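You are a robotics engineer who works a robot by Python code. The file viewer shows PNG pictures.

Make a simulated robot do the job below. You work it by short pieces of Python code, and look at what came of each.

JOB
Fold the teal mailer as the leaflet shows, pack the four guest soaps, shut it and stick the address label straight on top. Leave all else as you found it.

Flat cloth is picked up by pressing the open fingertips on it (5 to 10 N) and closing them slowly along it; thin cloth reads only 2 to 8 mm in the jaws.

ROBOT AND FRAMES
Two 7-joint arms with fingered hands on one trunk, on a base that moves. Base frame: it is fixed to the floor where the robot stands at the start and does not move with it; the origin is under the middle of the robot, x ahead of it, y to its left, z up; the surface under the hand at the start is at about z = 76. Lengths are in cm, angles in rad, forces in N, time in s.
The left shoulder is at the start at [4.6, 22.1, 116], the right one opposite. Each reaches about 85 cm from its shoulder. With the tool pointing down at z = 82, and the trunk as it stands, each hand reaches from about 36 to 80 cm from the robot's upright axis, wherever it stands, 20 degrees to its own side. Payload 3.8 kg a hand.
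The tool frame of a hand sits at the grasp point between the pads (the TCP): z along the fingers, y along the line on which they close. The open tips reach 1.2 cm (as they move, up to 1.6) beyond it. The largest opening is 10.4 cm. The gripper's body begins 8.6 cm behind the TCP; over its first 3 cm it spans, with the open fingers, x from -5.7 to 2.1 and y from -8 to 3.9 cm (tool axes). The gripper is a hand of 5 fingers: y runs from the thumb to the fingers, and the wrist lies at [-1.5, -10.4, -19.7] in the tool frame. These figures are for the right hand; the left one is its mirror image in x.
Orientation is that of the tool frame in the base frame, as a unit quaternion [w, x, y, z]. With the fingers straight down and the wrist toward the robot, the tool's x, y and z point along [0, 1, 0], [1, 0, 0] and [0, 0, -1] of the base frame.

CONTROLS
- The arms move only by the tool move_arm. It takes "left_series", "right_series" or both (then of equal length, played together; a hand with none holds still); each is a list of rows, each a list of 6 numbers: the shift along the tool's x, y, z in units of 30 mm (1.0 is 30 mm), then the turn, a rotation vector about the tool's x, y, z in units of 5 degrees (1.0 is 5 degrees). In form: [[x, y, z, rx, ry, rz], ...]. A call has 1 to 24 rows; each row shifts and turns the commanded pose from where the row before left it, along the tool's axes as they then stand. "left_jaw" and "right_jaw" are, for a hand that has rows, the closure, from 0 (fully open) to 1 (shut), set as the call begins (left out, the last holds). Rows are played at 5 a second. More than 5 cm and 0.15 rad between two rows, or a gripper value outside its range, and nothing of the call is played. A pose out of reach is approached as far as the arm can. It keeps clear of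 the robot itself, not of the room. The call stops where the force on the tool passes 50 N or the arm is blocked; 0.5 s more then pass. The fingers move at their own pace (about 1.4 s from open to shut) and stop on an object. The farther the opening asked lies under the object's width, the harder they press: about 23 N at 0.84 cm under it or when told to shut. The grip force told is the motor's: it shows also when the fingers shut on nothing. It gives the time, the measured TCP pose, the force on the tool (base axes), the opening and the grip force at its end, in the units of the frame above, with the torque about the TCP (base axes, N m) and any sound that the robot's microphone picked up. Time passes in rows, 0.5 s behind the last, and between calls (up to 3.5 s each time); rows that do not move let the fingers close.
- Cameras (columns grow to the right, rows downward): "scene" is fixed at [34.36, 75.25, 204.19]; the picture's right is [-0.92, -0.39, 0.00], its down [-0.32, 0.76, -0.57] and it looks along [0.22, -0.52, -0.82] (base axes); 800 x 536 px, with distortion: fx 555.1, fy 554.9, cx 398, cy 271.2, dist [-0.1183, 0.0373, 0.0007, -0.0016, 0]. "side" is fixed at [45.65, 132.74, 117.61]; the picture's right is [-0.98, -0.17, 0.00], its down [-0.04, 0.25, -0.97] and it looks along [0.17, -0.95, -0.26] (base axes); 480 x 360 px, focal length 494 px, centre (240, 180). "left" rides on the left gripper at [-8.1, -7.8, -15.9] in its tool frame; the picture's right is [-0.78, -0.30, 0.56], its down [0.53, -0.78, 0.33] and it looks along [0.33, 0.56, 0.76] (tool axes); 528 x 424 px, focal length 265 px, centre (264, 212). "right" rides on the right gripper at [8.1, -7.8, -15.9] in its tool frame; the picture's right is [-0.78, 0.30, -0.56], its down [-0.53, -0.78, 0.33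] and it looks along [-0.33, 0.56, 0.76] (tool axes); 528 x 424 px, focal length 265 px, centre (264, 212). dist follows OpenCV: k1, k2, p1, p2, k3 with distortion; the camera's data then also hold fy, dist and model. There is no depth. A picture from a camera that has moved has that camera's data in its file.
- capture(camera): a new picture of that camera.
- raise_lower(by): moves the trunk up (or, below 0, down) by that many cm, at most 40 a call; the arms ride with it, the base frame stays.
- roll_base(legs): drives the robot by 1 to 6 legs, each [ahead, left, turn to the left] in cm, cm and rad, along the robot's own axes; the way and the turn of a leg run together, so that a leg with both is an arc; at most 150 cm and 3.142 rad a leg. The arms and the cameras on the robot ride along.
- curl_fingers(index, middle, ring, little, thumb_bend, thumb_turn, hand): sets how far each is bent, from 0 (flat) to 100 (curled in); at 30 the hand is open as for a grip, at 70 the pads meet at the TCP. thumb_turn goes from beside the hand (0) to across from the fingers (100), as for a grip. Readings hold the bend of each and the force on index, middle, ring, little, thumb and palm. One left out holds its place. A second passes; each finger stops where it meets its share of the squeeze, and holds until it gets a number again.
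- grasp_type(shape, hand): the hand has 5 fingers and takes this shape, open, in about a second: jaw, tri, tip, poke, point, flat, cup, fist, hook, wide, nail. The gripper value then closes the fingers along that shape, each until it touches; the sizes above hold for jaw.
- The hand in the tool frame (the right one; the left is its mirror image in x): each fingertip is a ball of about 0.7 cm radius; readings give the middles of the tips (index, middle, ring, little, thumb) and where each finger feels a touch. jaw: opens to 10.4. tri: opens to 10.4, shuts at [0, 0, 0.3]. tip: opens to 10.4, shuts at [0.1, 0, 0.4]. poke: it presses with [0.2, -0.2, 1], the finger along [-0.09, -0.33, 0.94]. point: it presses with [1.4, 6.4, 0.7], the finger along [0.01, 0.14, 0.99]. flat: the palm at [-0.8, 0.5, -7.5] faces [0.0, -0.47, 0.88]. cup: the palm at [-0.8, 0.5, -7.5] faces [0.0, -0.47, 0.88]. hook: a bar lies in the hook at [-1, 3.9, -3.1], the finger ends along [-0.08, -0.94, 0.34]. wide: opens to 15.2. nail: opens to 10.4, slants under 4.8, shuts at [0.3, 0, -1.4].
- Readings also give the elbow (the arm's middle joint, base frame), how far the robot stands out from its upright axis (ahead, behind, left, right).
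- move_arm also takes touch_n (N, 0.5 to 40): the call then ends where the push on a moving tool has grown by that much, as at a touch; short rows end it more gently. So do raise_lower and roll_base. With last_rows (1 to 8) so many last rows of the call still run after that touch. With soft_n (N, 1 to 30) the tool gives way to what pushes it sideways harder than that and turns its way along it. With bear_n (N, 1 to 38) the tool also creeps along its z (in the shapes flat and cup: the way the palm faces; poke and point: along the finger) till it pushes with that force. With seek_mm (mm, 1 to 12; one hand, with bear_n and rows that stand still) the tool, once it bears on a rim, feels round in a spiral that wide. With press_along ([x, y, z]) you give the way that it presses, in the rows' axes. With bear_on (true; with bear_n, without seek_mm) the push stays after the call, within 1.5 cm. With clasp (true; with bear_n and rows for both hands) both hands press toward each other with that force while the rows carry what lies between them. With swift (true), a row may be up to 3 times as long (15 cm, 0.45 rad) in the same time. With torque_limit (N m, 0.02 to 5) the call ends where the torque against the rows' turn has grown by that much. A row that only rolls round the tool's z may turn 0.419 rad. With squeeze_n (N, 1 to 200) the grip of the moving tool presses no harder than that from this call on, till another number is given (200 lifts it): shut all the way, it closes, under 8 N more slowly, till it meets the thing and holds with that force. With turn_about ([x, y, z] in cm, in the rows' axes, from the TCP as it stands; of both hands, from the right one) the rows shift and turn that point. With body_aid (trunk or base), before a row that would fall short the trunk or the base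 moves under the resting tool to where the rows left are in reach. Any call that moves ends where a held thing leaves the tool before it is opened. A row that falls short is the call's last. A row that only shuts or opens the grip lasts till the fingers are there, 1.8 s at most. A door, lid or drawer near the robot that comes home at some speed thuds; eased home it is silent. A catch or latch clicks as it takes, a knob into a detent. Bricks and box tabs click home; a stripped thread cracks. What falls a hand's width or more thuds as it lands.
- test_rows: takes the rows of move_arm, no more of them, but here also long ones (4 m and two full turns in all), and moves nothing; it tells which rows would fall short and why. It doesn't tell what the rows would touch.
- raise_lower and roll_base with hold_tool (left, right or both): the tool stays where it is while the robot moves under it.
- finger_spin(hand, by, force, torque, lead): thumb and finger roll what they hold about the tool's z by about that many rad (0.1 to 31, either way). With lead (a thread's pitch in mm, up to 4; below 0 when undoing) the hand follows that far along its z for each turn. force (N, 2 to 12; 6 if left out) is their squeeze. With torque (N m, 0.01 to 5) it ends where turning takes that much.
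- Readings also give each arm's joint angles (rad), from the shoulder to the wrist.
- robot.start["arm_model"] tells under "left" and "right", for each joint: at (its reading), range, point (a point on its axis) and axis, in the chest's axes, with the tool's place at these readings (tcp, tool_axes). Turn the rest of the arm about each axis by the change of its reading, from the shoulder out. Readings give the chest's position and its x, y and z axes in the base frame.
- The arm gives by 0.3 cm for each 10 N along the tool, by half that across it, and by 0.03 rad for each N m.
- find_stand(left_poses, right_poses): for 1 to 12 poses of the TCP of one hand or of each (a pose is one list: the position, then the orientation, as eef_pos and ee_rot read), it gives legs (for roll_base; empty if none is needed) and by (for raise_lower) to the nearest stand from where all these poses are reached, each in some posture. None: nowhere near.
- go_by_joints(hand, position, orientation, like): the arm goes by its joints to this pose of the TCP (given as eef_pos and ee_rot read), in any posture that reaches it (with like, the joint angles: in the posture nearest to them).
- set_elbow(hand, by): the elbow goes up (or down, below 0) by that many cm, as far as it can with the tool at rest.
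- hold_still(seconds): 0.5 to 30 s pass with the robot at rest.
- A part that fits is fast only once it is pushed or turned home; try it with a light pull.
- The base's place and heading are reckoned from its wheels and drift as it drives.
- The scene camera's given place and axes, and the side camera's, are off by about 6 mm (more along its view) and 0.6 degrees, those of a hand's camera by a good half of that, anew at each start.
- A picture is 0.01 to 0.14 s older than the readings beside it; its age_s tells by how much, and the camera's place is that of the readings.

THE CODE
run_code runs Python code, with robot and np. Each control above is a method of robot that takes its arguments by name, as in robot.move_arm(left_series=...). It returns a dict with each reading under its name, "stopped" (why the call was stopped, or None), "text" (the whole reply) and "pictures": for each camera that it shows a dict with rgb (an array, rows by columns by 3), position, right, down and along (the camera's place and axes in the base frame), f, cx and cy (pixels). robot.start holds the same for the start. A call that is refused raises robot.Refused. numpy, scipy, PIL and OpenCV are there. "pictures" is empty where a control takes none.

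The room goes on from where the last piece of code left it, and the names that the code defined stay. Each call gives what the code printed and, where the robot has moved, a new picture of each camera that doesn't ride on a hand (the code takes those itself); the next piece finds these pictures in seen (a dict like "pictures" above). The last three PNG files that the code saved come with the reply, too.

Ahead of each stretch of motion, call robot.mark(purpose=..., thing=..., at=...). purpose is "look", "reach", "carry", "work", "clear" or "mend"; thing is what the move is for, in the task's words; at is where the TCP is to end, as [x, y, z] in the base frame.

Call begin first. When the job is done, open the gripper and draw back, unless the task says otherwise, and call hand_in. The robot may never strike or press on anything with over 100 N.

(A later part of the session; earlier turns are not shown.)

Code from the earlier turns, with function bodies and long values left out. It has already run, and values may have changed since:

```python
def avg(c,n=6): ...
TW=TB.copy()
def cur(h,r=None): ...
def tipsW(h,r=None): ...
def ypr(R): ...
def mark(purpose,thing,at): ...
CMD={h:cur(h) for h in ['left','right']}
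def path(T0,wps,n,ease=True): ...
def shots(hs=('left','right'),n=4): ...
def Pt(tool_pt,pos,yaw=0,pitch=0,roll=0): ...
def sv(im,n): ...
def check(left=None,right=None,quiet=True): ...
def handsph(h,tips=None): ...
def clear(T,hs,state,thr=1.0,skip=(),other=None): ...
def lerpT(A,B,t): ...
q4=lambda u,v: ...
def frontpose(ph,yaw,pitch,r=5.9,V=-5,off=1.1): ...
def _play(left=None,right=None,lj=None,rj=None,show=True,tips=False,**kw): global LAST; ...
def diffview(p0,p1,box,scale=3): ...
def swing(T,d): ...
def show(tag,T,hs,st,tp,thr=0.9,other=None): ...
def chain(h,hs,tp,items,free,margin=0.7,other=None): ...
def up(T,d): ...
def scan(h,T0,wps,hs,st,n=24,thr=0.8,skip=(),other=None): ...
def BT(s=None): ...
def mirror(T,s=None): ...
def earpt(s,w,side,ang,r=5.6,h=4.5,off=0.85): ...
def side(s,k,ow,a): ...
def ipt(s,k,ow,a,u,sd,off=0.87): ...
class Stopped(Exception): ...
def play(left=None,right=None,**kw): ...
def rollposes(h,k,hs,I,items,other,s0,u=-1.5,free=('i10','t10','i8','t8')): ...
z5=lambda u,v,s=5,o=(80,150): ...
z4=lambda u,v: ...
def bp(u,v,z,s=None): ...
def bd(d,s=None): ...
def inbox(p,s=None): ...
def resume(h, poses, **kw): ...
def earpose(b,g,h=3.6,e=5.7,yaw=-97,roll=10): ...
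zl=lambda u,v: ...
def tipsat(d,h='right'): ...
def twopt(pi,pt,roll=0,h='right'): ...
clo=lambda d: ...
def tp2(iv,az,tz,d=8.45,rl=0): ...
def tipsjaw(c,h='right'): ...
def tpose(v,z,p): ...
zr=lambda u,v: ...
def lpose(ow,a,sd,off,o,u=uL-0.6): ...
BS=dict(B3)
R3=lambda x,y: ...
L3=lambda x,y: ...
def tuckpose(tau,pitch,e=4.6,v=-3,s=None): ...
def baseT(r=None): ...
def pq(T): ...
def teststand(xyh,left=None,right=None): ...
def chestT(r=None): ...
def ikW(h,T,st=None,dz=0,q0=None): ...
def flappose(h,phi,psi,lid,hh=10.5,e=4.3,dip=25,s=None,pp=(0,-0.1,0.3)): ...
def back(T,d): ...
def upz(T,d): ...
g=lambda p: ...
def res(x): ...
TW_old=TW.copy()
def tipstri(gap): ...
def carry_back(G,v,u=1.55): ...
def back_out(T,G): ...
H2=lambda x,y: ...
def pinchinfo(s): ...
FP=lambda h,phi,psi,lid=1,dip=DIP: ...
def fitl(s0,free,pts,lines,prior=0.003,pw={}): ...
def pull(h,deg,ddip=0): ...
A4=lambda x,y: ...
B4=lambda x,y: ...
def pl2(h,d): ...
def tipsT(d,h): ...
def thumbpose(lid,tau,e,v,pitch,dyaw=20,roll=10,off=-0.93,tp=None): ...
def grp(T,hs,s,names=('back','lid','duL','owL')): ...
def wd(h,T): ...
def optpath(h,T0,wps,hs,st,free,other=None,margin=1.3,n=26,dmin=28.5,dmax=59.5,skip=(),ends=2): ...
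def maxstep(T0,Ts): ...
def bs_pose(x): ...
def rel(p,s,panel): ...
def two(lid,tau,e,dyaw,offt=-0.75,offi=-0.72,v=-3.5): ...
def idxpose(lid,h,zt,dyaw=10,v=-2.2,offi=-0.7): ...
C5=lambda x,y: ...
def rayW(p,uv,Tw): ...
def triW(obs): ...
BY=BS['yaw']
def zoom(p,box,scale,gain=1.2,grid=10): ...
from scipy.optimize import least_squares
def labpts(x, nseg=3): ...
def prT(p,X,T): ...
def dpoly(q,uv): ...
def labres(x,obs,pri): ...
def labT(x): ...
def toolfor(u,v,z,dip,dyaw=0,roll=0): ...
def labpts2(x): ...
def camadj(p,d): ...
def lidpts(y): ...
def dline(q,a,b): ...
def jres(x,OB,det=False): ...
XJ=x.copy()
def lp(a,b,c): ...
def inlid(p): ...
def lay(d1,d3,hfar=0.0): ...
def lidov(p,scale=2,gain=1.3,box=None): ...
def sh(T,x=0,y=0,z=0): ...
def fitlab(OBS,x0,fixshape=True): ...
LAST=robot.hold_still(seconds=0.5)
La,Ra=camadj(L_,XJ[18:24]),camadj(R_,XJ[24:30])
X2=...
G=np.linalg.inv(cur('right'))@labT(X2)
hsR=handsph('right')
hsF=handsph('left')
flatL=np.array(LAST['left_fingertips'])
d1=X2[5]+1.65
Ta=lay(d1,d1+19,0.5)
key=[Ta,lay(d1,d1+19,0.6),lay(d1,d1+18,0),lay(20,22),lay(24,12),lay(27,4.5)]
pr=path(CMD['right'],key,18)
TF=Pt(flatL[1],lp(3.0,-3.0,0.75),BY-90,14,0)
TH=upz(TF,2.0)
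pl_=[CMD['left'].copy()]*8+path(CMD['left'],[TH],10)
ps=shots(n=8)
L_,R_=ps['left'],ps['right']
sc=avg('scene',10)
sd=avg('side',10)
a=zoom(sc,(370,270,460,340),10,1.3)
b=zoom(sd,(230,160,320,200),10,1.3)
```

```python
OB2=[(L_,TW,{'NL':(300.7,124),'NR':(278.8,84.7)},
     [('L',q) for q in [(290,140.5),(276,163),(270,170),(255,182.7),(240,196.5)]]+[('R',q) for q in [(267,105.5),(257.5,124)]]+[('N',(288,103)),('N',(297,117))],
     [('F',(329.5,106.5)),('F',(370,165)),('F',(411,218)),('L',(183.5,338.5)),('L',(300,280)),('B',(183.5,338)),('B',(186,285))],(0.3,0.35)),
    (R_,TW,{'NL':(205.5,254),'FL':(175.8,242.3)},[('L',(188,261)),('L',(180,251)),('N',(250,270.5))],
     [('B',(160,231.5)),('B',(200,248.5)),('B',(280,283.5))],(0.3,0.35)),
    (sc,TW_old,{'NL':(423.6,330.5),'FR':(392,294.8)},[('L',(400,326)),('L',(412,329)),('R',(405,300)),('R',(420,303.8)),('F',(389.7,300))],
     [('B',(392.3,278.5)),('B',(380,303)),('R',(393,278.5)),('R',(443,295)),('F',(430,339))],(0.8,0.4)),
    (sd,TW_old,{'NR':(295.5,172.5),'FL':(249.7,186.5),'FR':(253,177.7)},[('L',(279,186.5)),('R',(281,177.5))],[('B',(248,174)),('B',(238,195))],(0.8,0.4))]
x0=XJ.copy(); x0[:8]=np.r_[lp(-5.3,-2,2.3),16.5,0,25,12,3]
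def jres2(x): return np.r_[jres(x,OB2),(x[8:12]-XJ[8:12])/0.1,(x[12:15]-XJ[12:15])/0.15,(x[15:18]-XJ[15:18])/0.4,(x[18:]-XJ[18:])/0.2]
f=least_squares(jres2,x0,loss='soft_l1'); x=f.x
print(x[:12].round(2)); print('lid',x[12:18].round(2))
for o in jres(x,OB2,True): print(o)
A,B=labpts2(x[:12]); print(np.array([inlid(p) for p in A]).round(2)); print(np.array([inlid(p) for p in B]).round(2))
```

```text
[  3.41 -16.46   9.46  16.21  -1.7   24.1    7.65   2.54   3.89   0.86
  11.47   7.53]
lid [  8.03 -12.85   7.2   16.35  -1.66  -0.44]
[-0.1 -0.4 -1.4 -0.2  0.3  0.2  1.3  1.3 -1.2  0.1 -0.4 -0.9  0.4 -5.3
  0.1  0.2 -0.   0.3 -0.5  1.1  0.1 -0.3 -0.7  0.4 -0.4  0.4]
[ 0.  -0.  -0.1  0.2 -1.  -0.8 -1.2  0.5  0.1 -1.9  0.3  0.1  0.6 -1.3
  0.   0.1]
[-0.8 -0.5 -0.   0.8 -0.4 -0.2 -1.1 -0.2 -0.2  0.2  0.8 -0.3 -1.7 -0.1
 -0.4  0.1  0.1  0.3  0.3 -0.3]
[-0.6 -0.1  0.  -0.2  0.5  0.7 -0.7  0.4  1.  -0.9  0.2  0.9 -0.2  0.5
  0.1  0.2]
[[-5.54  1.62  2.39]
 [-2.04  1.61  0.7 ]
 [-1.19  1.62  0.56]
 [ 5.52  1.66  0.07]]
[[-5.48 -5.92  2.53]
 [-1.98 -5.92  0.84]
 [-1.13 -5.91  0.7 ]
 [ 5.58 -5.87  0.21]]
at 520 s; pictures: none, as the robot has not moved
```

```python
CMD['left']=cur('left'); T0=CMD['left'].copy()
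dn=[float(v) for v in T0[:3,:3].T@np.array([0,0,-1.])]
seq=[upz(T0,-0.3),upz(T0,-0.6)]+[upz(T0,-0.7)]*8
mark('work','address label',upz(T0,-2.2)[:3,3])
try: r=play(left=seq,bear_n=12,bear_on=True,press_along=dn)
except Exception as e: print('EXC',e)
print([l for l in LAST['text'].split('\n') if any(k in l for k in ('sound','heard','force','touch','pressing'))])
print([inlid(p).round(2).tolist() for p in tipsW('left')],inlid(cur('right')[:3,3]).round(2))
ps=shots(n=8)
sv(lidov(camadj(ps['left'],XJ[18:24])),'a.png'); sv(lidov(camadj(ps['right'],XJ[24:30]),gain=1.7),'b.png')
sv(zoom(avg('side',10),(230,150,320,200),10,1.3,grid=1000),'c.png')
```

```text
(left off plan by 2.01)
t 522.2 stopped: 
  left W [ 7.85 -5.94  2.86] ypr [-73.1  16.    0.4] F [-1.3  1.3 10.7] gap 0.0 flat ff [3.3, 5.3, 2.6, 0.0, 0.1, 0.0] elb [-28.   9.  22.]
     left_mean force [-0.13, 1.18, 8.3]
     left_still pressing with 12
     left_touch [[-1.12, 9.64, -2.12], [1.08, 10.71, -1.64], [3.27, 9.77, -2.01], None, None]
['left_ft_force: [-0.9, 1.6, 10.7]', 'left_mean force: [-0.13, 1.18, 8.3]', 'left_still pressing with: 12', 'left_gripper_force: 0.0', 'left_finger forces: [3.3, 5.3, 2.6, 0.0, 0.1, 0.0]', 'left_touch: [[-1.12, 9.64, -2.12], [1.08, 10.71, -1.64], [3.27, 9.77, -2.01], -, -]', 'right_ft_force: [0.8, -0.2, -0.9]', 'right_mean force: [1.11, -0.04, -0.58]', 'right_gripper_force: 0.0', 'right_finger forces: [0.1, 0.1, 0.1, 0.0, 0.1, 0.1]']
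[[0.52, -1.86, 0.88], [2.79, -3.03, 0.66], [5.01, -2.07, 0.63], [7.16, 0.36, 1.06], [-2.24, 2.45, 1.87]] [-4.6  -2.58  3.25]
at 522 s; pictures: scene, side, a.png, b.png, c.png
```

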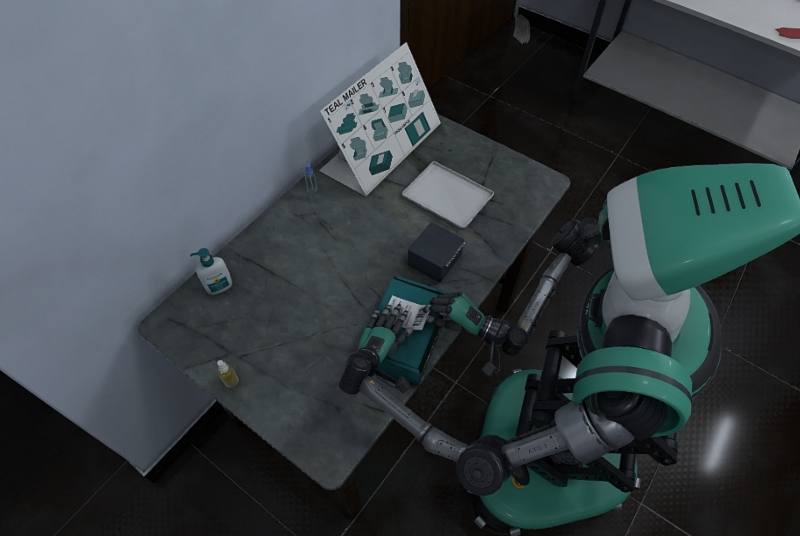

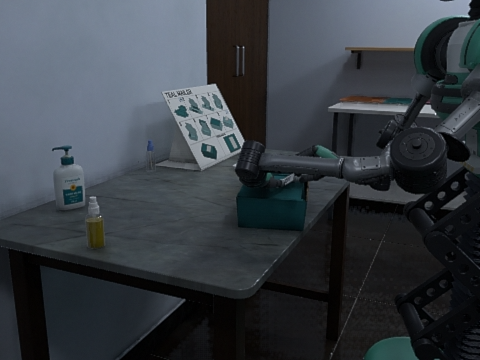

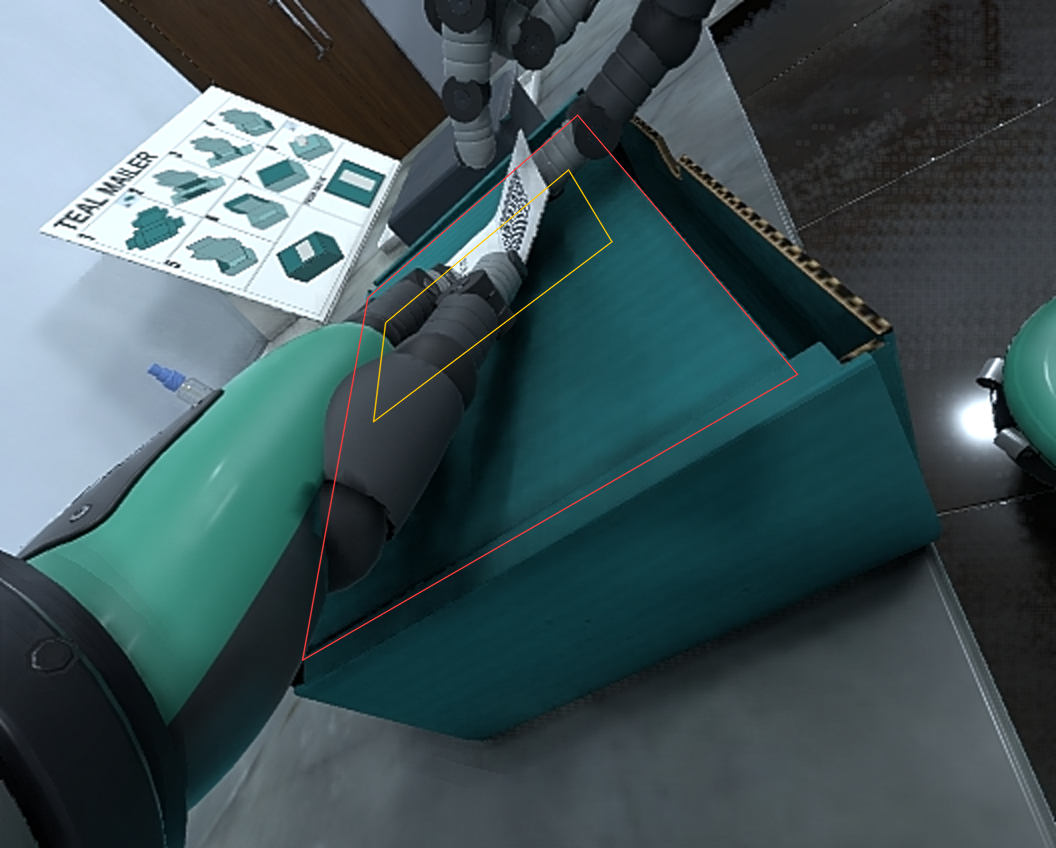

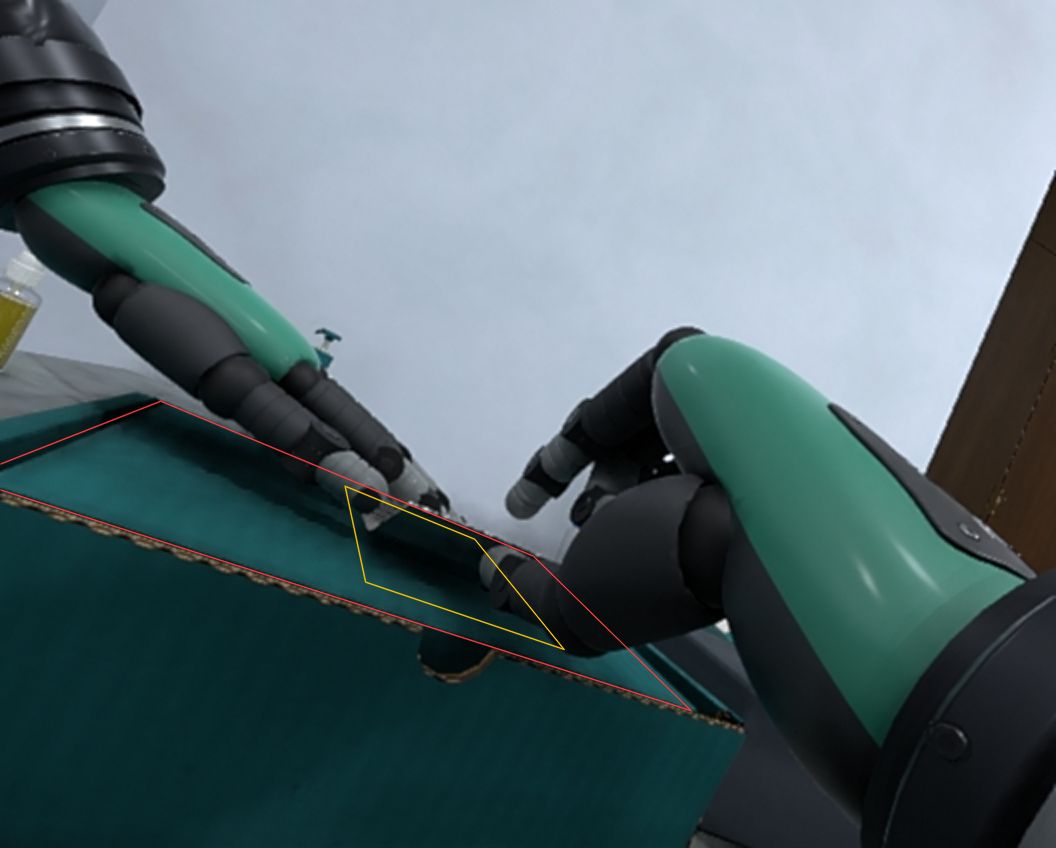

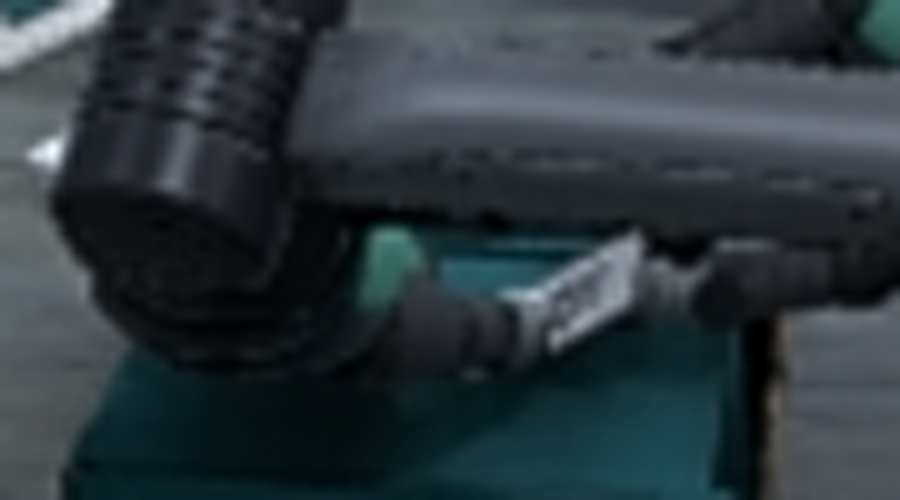

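```python
CMD['right']=cur('right'); T0=CMD['right'].copy()
def mv(T,du,dv,dz):
    S=T.copy(); S[:3,3]+=lp(du,dv,dz)-lp(0,0,0); return S
seq=[mv(T0,-0.3,0,0.03),mv(T0,-0.7,0,0.1),mv(T0,-1.2,0,0.25),mv(T0,-1.7,0,0.5),mv(T0,-2.2,0,0.85),mv(T0,-2.6,0,1.3)]
print([clear(T,hsR,BS,0.5,('label',)) for T in seq])
mark('clear','address label',seq[-1][:3,3])
try: r=play(right=seq,touch_n=5)
except Exception as e: print('EXC',e)
print([l for l in LAST['text'].split('\n') if any(k in l for k in ('sound','heard','force','touch','pressing'))])
ps=shots(n=8)
sv(lidov(camadj(ps['left'],XJ[18:24])),'a.png'); sv(lidov(camadj(ps['right'],XJ[24:30]),gain=1.7),'b.png')
sv(zoom(avg('scene',10),(370,270,460,350),10,1.3,grid=1000),'c.png')
```

```text
[{}, {}, {}, {}, {}, {}]
t 524.8 stopped: 
  right W [  2.02 -17.33  11.57] ypr [13.3 60.6  6.3] F [ 0.3 -0.6  0.6] gap 0.89 tip ff [0.0, 0.1, 0.1, 0.1, 0.1, 0.0] elb [-16. -57.  14.]
['left_ft_force: [0.4, -1.1, 12.7]', 'left_still pressing with: 12', 'left_gripper_force: 0.0', 'left_finger forces: [1.4, 7.0, 3.3, 0.0, 0.1, 0.1]', 'left_touch: [[-1.19, 9.41, -1.79], [1.07, 10.56, -1.51], [3.36, 9.59, -1.83], -, -]', 'right_ft_force: [0.1, -0.6, 0.6]', 'right_gripper_force: 0.0', 'right_finger forces: [0.0, 0.1, 0.1, 0.1, 0.1, 0.0]']
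at 525 s; pictures: scene, side, a.png, b.png, c.png
```

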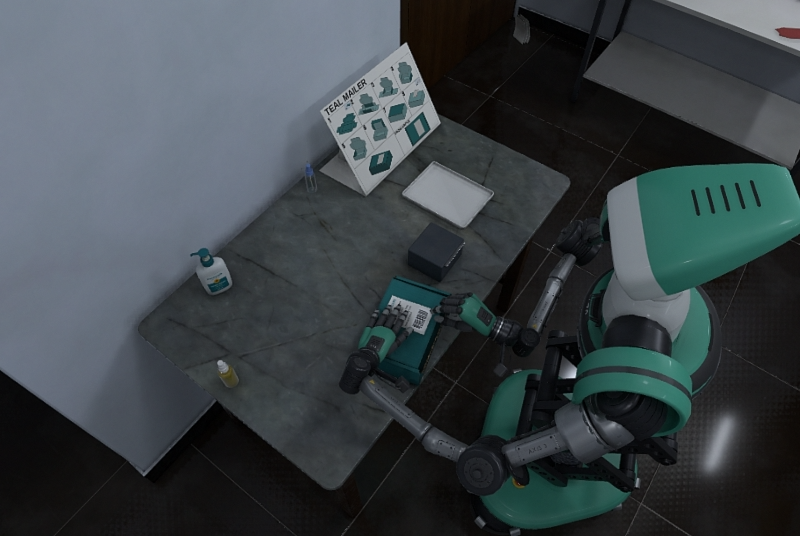

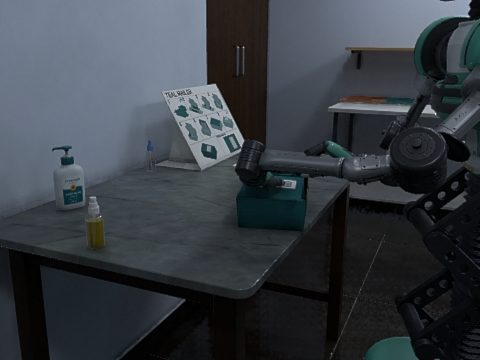

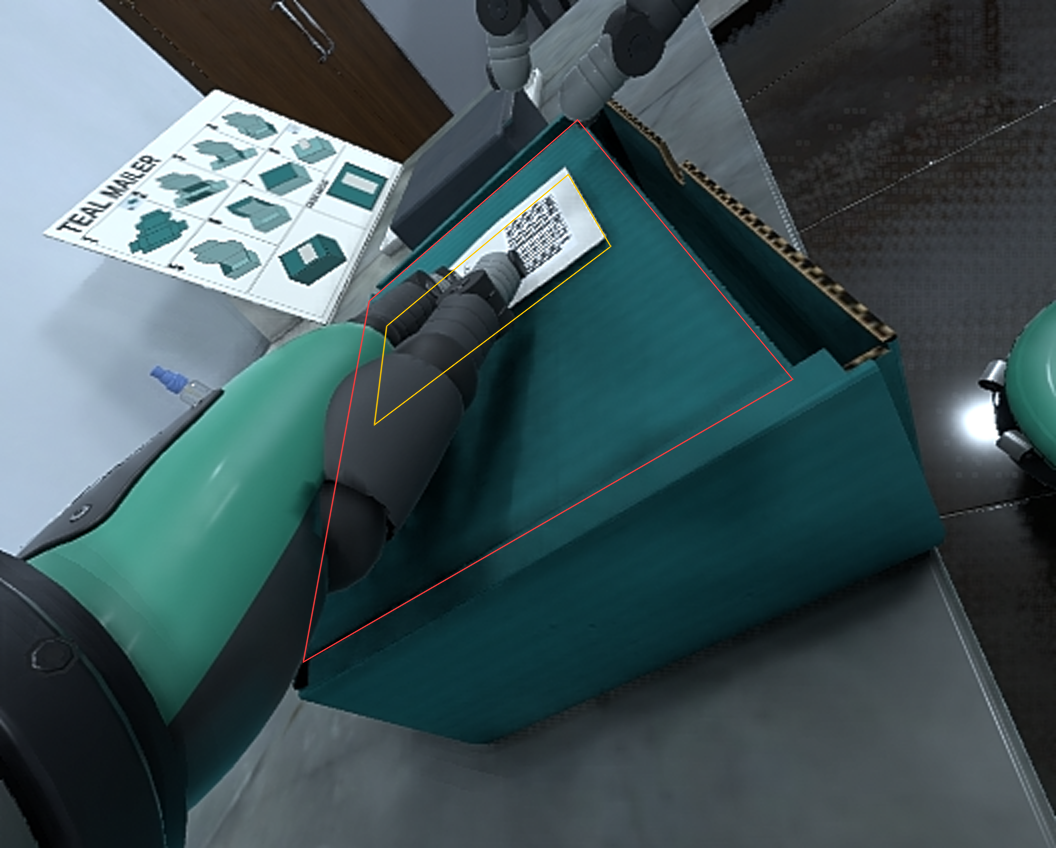

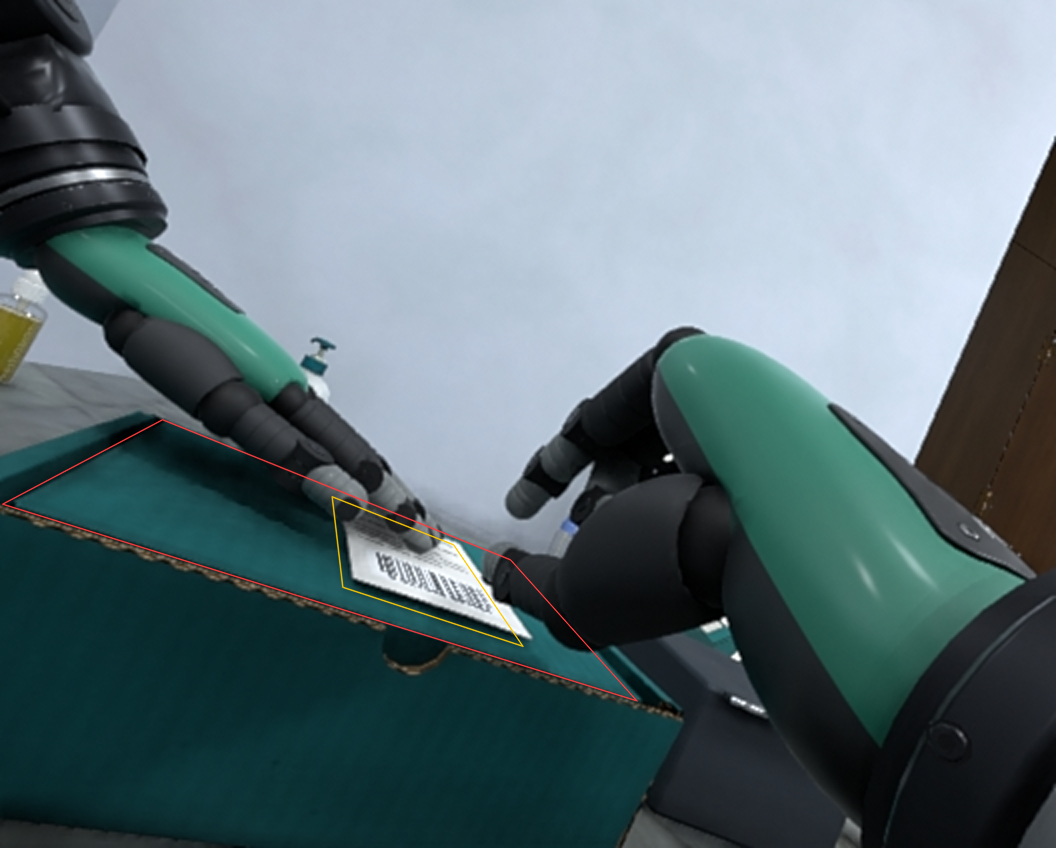

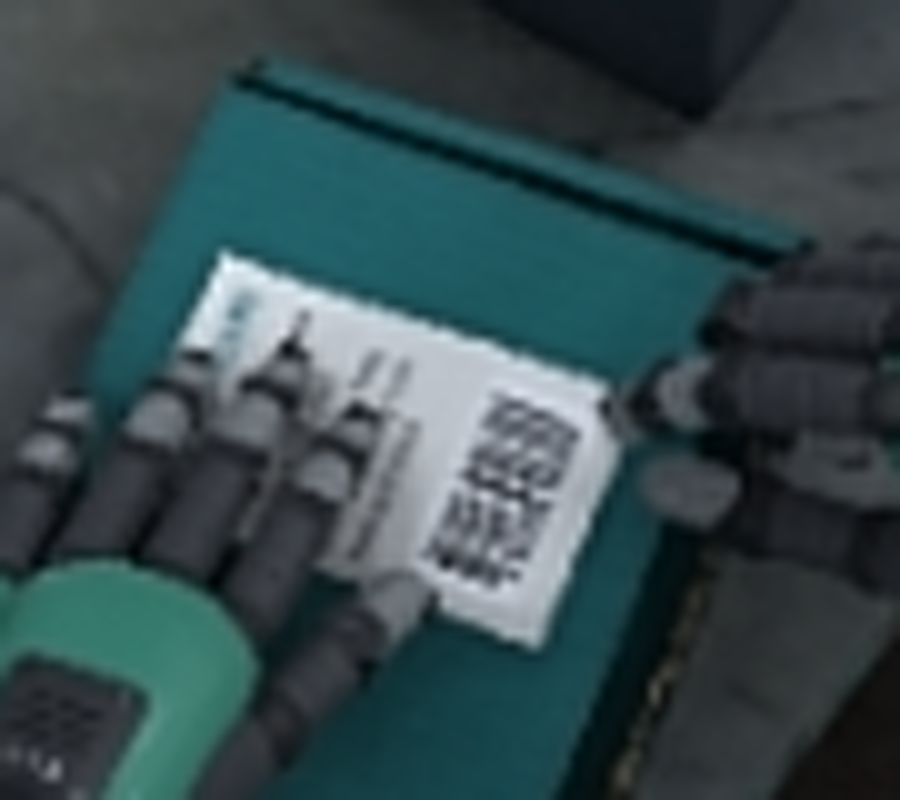

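```python
Lpic0,Rpic0,Spic0=ps['left'],ps['right'],avg('scene',10)
print([inlid(p).round(2).tolist() for p in tipsW('left')])
T0=CMD['left'].copy()
seq=[mv(T0,0,-d,0) for d in (0.1,0.5,1.0,1.5,1.9,2.0)]
mark('work','address label',seq[-1][:3,3])
try: r=play(left=seq,bear_n=9,bear_on=True,press_along=dn)
except Exception as e: print('EXC',e)
print([inlid(p).round(2).tolist() for p in tipsW('left')])
ps=shots(n=8)
sv(lidov(camadj(ps['left'],XJ[18:24])),'a.png'); sv(lidov(camadj(ps['right'],XJ[24:30]),gain=1.7),'b.png')
sv(zoom(avg('scene',10),(370,270,460,350),10,1.3,grid=1000),'c.png')
```

```text
[[0.62, -1.82, 1.0], [2.88, -2.99, 0.85], [5.07, -1.93, 0.79], [7.27, 0.34, 1.37], [-2.13, 2.46, 2.18]]
   (left off plan by 0.71)
t 526.5 stopped: 
  left W [ 8.49 -7.64  3.21] ypr [-73.   16.1   0.3] F [-1.8  3.8  9.3] gap 0.0 flat ff [0.9, 7.1, 0.7, 0.0, 0.1, 0.1] elb [-28.   8.  22.]
     left_still pressing with 9
     left_touch [[-1.24, 9.29, -1.82], [1.13, 10.39, -1.36], [3.24, 9.46, -1.62], None, None]
[[0.76, -3.64, 0.86], [2.95, -4.69, 0.52], [5.02, -3.72, 0.77], [7.33, -1.43, 1.39], [-2.07, 0.65, 2.22]]
at 526 s; pictures: scene, side, a.png, b.png, c.png
```

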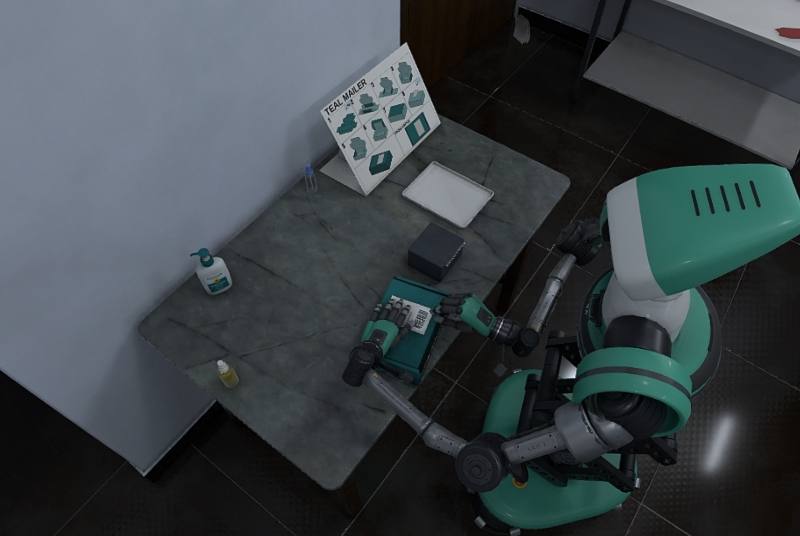

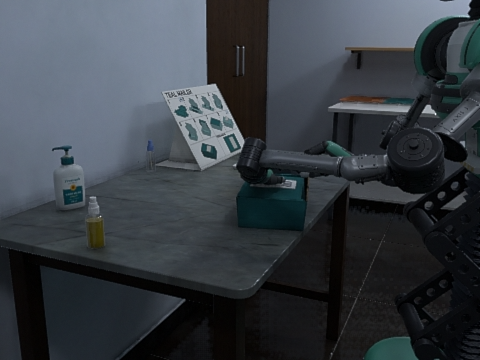

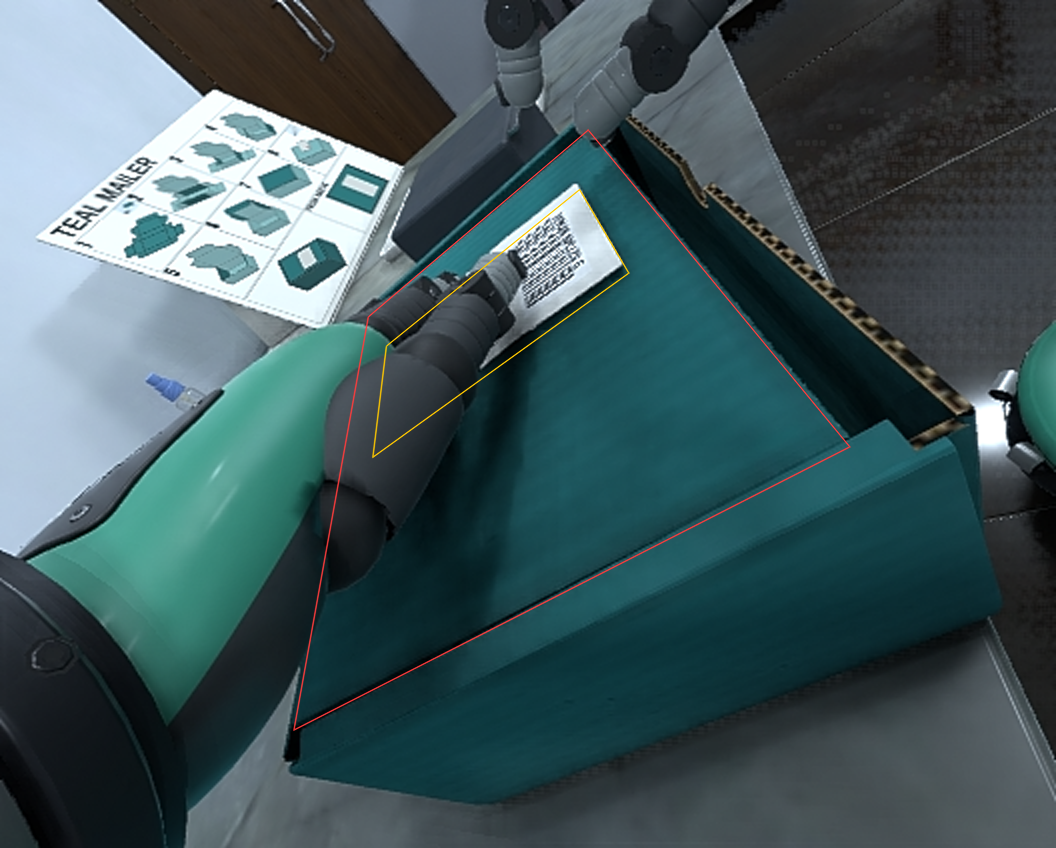

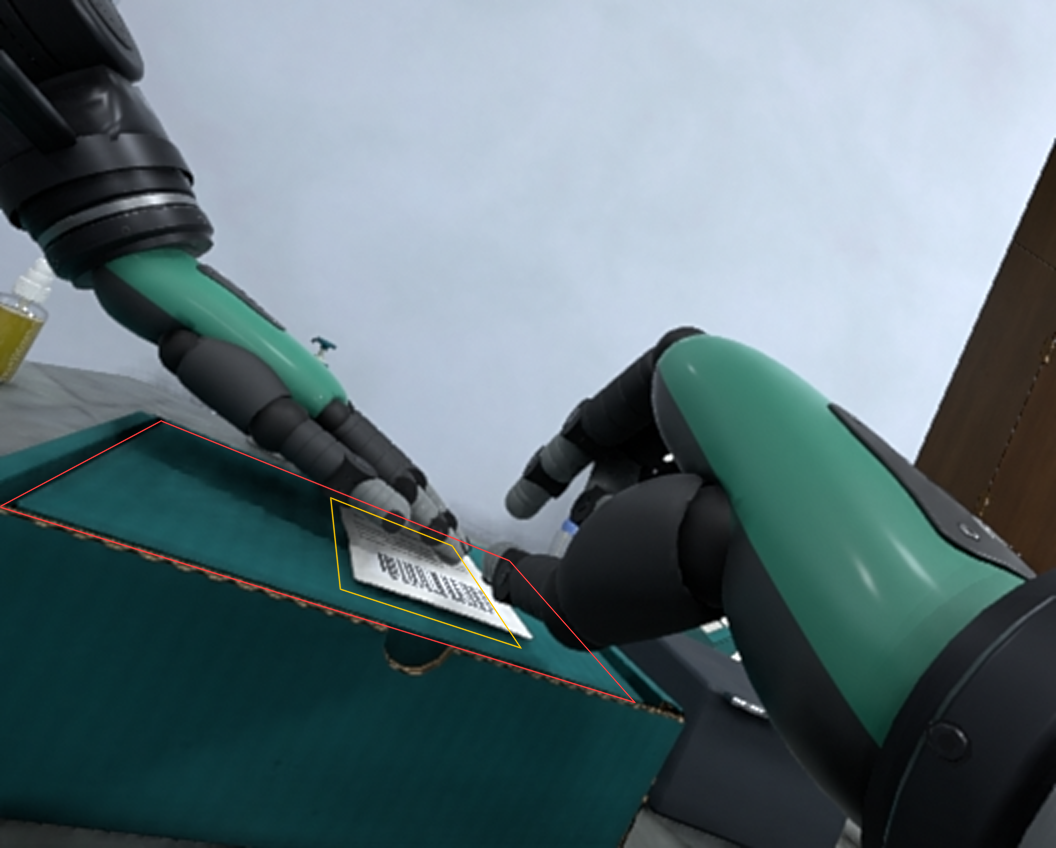

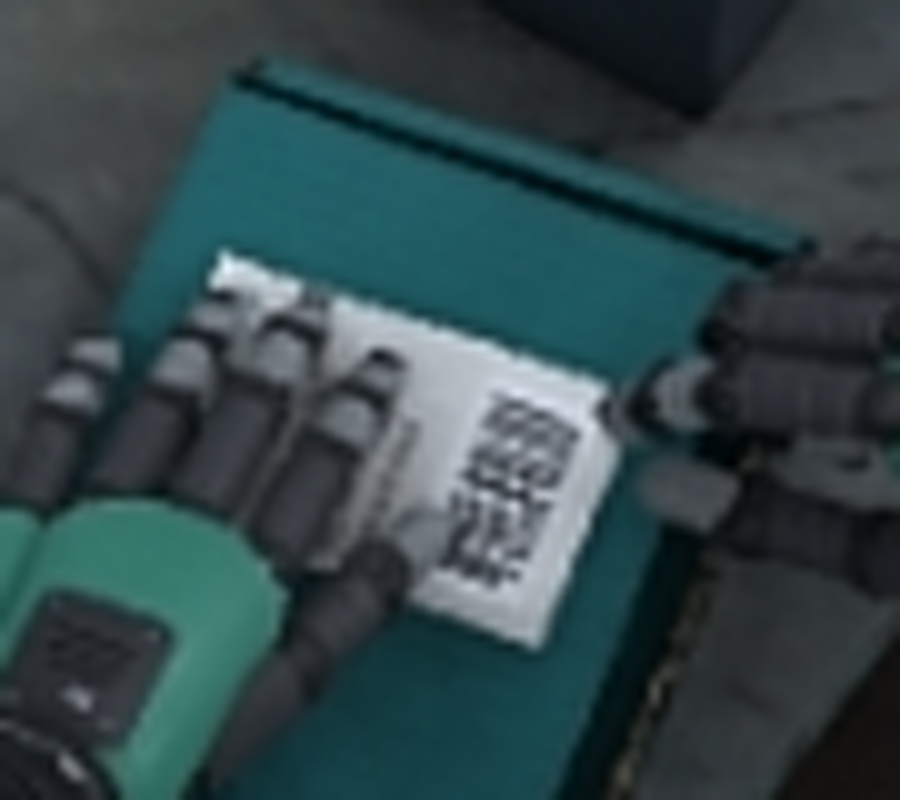

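```python
CMD['right']=cur('right'); T0=CMD['right'].copy()
Te=T0.copy(); Te[:3,3]=lp(-13,-5.5,13)
Tm=mv(T0,-1.8,-0.5,4.5)
pr=[mv(T0,-0.7,-0.1,2.2),Tm]+path(Tm,[Te],4,False)
pr=pr[:-1]+[lerpT(pr[-2],Te,0.75),Te]
print(wd('right',Te),check(right=pr))
# the rub, by the middle fingertip
TL0=CMD['left'].copy(); m0=inlid(tipsW('left')[1]); hsF=handsph('left')
way=np.array([m0[:2],(-4.0,-4.7),(-4.7,-4.2),(-4.7,-2.7),(-4.0,-2.2),(4.1,-2.2),(4.8,-1.7),(4.8,-0.2),(4.1,0.3),(-4.7,0.3)])
s=np.r_[0,np.cumsum(np.linalg.norm(np.diff(way,axis=0),axis=1))]; print(s[-1])
lanes=[(1.8,-4.7),(0.0,-4.7),(-1.8,-4.7),(-3.5,-4.7),(-4.7,-4.4),(-4.9,-3.2),(-4.4,-2.2),(-2.8,-2.2),(-1.0,-2.2),(0.8,-2.2),(2.6,-2.2),(4.2,-2.2),(5.0,-1.5),(5.0,-0.3),(4.2,0.3),(2.6,0.3),(0.9,0.3),(-0.8,0.3),(-2.4,0.3),(-3.8,0.3),(-4.6,0.3),(-4.7,0.3)]
rub=[mv(TL0,a-m0[0],b-m0[1],0) for a,b in lanes]
Tc=cur('left')
for a,b in lanes[::3]+[lanes[-1]]: print((a,b),clear(mv(Tc,a-m0[0],b-m0[1],0),hsF,BS,1.0,('label','lid'),other=(Te,hsR)))
print(check(left=rub))
```

```text
30.027884057263698 True
30.287061291971018
(1.8, -4.7) {}
(-3.5, -4.7) {'front': 't10 0.8'}
(-4.4, -2.2) {'front': 't8 0.8', 'tuck': 'i10 0.2'}
(0.8, -2.2) {}
(5.0, -1.5) {'back': 'r10 0.0'}
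(2.6, 0.3) {'back': 'l10 0.6'}
(-2.4, 0.3) {'tuck': 't10 0.9'}
(-4.7, 0.3) {'front': 't8 0.8', 'tuck': 'i10 -0.0', 'owL': 't4 1.0', 'spL': 't4 1.0'}
(-4.7, 0.3) {'front': 't8 0.8', 'tuck': 'i10 -0.0', 'owL': 't4 1.0', 'spL': 't4 1.0'}
True
at 526 s; pictures: scene, side
```

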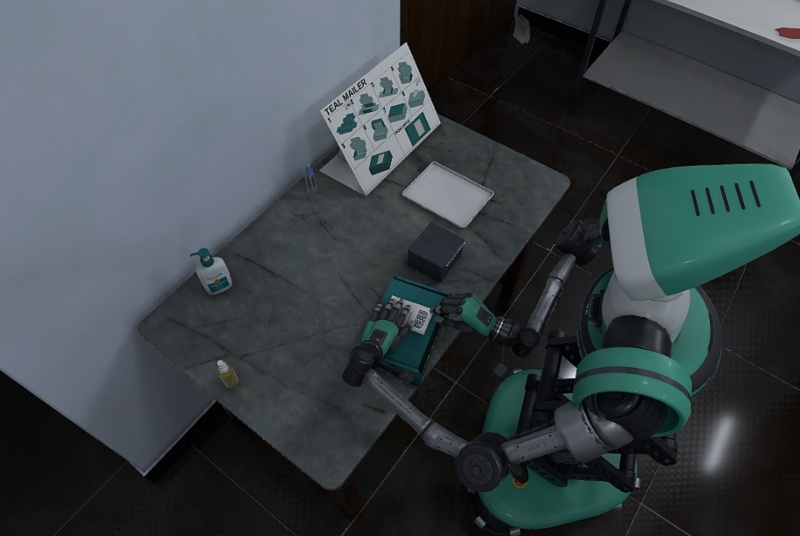

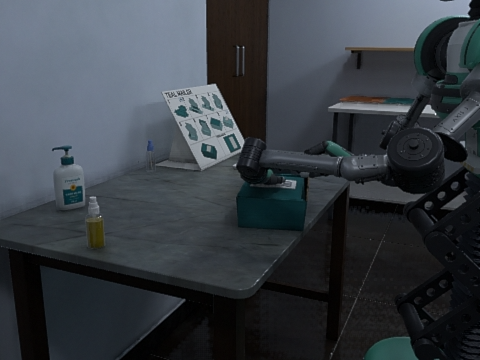

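```python
mark('clear','address label',Te[:3,3])
r=play(right=pr,rj=0.0)
def lane(pts,n):
    pts=np.array(pts,float); s=np.r_[0,np.cumsum(np.linalg.norm(np.diff(pts,axis=0),axis=1))]
    t=np.linspace(0,1,n+1)[1:]; t=0.6*t+0.4*(3*t*t-2*t**3); q=t*s[-1]
    return np.c_[np.interp(q,s,pts[:,0]),np.interp(q,s,pts[:,1])]
TL0=CMD['left'].copy()
rub=[mv(TL0,a-m0[0],b-m0[1],0) for a,b in lane([m0[:2],(-4.2,-4.7),(-4.9,-4.2),(-4.9,-3.2)],10)]
mark('work','address label',rub[-1][:3,3])
try: r=play(left=rub,bear_n=9,bear_on=True,press_along=dn)
except Exception as e: print('EXC',e)
print([inlid(p).round(2).tolist() for p in tipsW('left')])
print([l for l in LAST['text'].split('\n') if any(k in l for k in ('sound','heard','micro'))])
ps=shots(n=8)
sv(lidov(camadj(ps['left'],XJ[18:24])),'a.png'); sv(lidov(camadj(ps['right'],XJ[24:30]),gain=1.7),'b.png')
sv(zoom(avg('scene',10),(370,270,460,350),10,1.3,grid=1000),'c.png')
```

```text
t 528.4 stopped: 
  right W [ -3.23 -21.86  19.62] ypr [13.3 60.6  6.3] F [ 0.1  0.1 -0.1] gap 9.74 tip ff [0.0, 0.1, 0.1, 0.1, 0.0, 0.1] elb [-17. -60.  15.]
   (left off plan by 0.39)
t 531.1 stopped: 
  left W [ 0.64 -8.86  2.93] ypr [-72.9  15.4   0.2] F [ 2.2 -3.   7.6] gap 9.6 flat ff [0.1, 6.1, 1.5, 0.0, 0.0, 0.0] elb [-35.  12.  21.]
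     left_still pressing with 9
     left_touch [None, [0.7, 10.57, -1.65], [3.23, 9.75, -1.93], None, None]
[[-7.15, -2.66, 0.94], [-5.26, -3.78, 0.79], [-2.76, -2.92, 0.91], [-0.53, -0.43, 1.26], [-9.94, 1.63, 2.13]]
[]
at 535 s; pictures: scene, side, a.png, b.png, c.png
```

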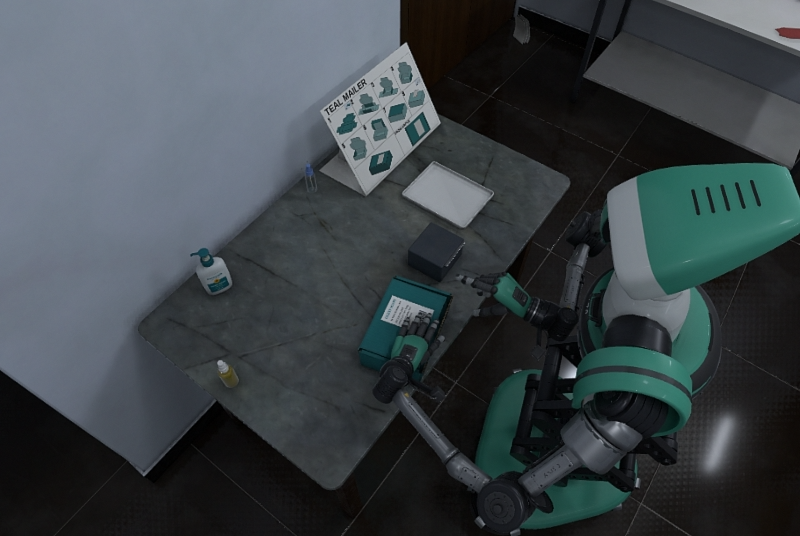

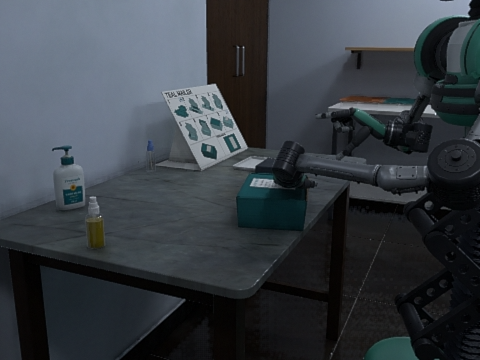

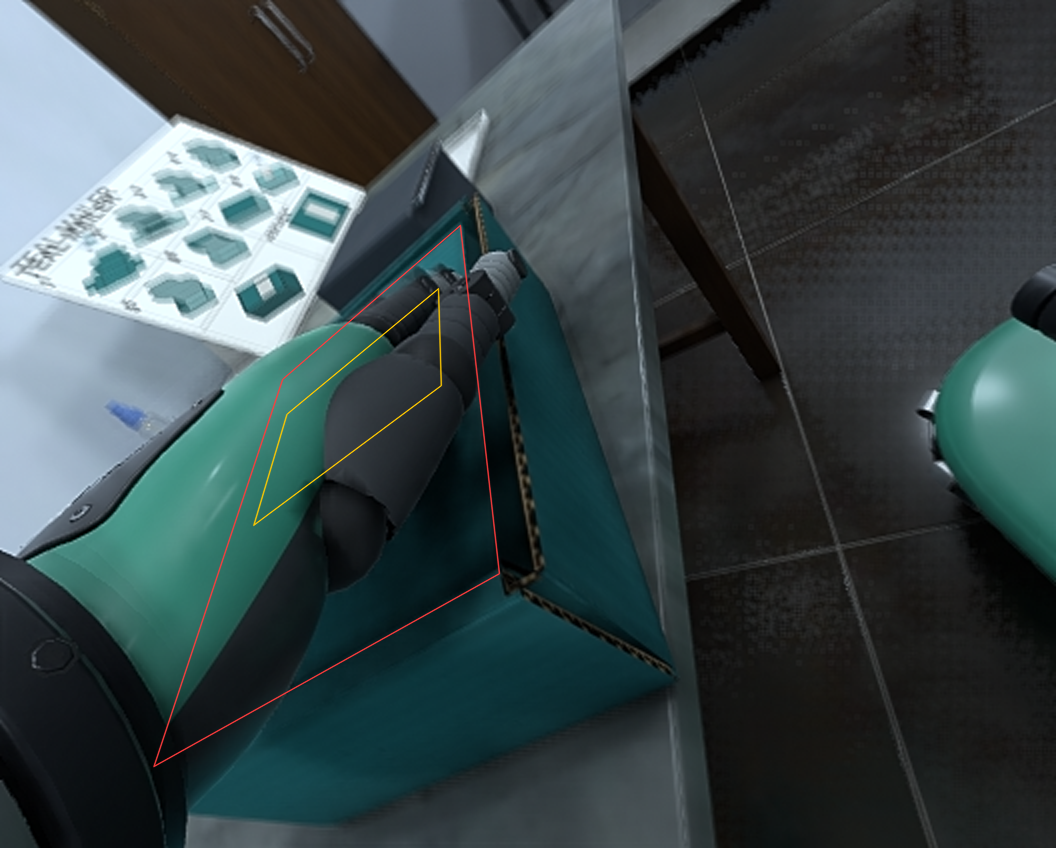

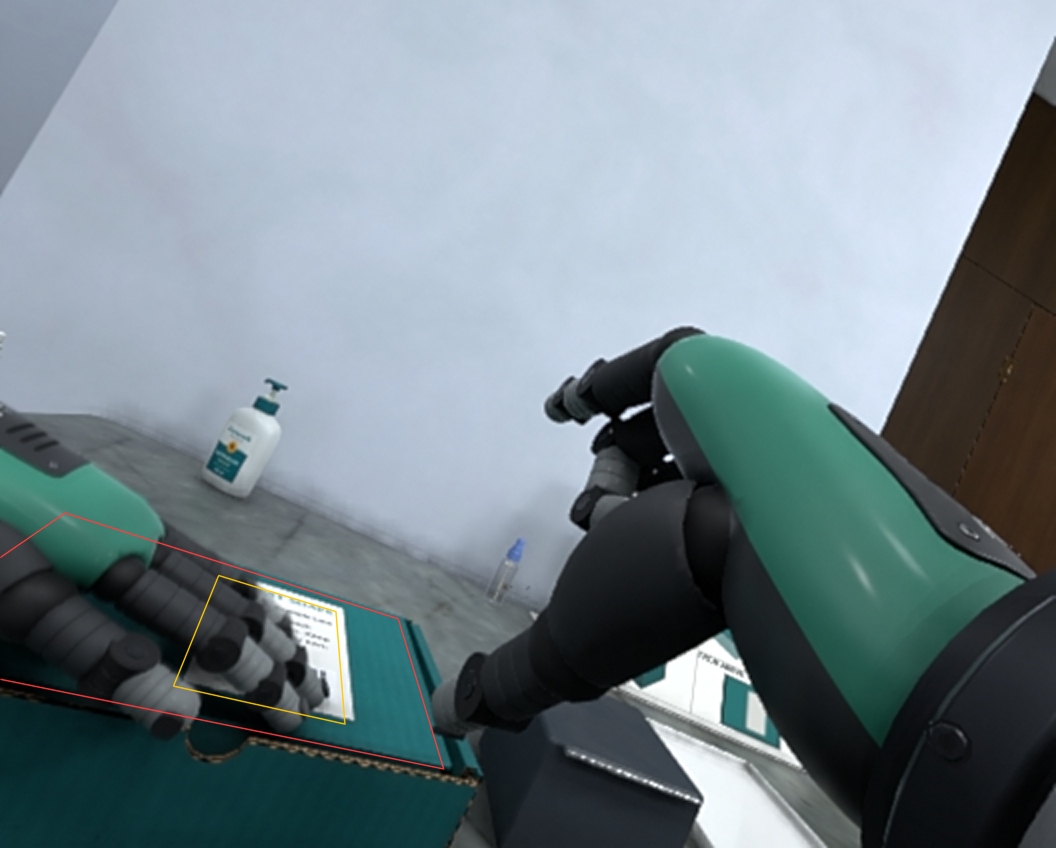

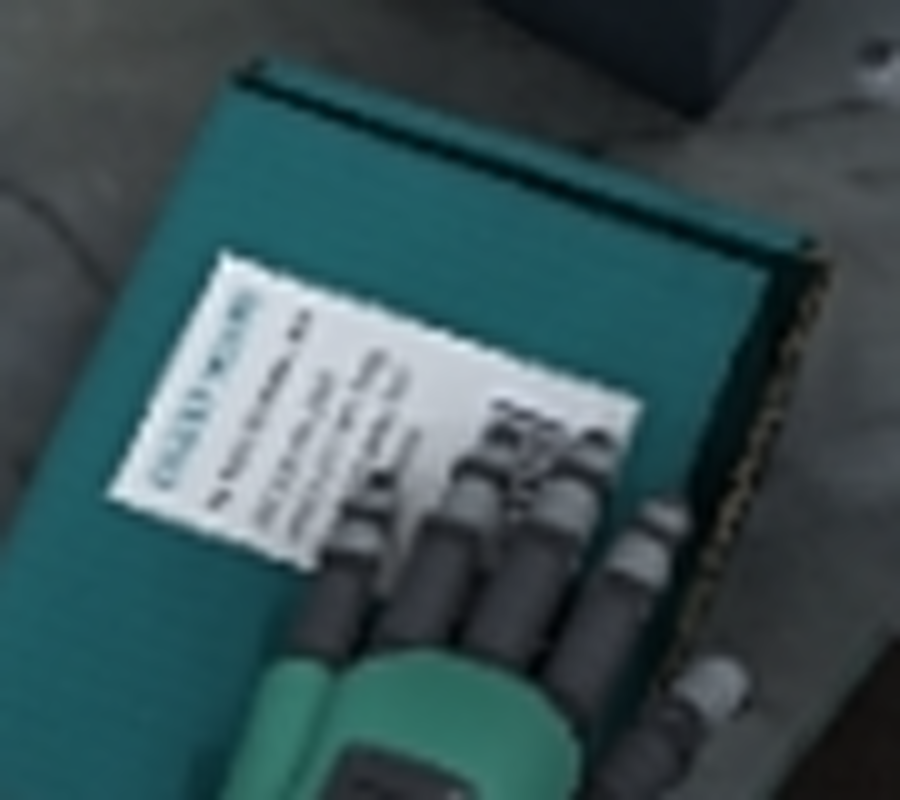

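```python
LAST=robot.hold_still(seconds=0.5) if False else LAST
TL0=CMD['left'].copy(); m0=inlid(TL0[:3,:3]@flatL[1]+TL0[:3,3]); print(m0.round(2))
rub=[mv(TL0,a-m0[0],b-m0[1],0) for a,b in lane([m0[:2],(-4.6,-2.5),(-3.9,-2.1),(4.3,-2.1),(5.1,-1.5),(5.1,-0.1),(4.3,0.5),(-4.7,0.5)],22)]
mark('work','address label',rub[-1][:3,3])
try: r=play(left=rub,bear_n=9,press_along=dn)
except Exception as e: print('EXC',e)
print([inlid(p).round(2).tolist() for p in tipsW('left')])
ps=shots(n=3)
sv(lidov(camadj(ps['right'],XJ[24:30]),gain=1.7),'b.png')
sv(zoom(avg('scene',6),(370,270,460,350),10,1.3,grid=1000),'c.png')
```

```text
[-4.87 -3.68  0.32]
   (left off plan by 0.44)
t 540.5 stopped: 
  left W [-0.18 -4.51  2.95] ypr [-72.1  15.5   0.1] F [4.6 1.5 9.3] gap 0.01 flat ff [0.1, 8.4, 0.1, 0.1, 0.0, 0.0] elb [-36.  13.  22.]
     left_touch [None, [0.8, 10.37, -1.48], None, None, None]
[[-6.59, 1.69, 0.85], [-4.58, 0.76, 0.61], [-2.26, 1.75, 0.82], [0.02, 4.06, 1.3], [-9.41, 5.98, 2.19]]
at 543 s; pictures: scene, side, b.png, c.png
```

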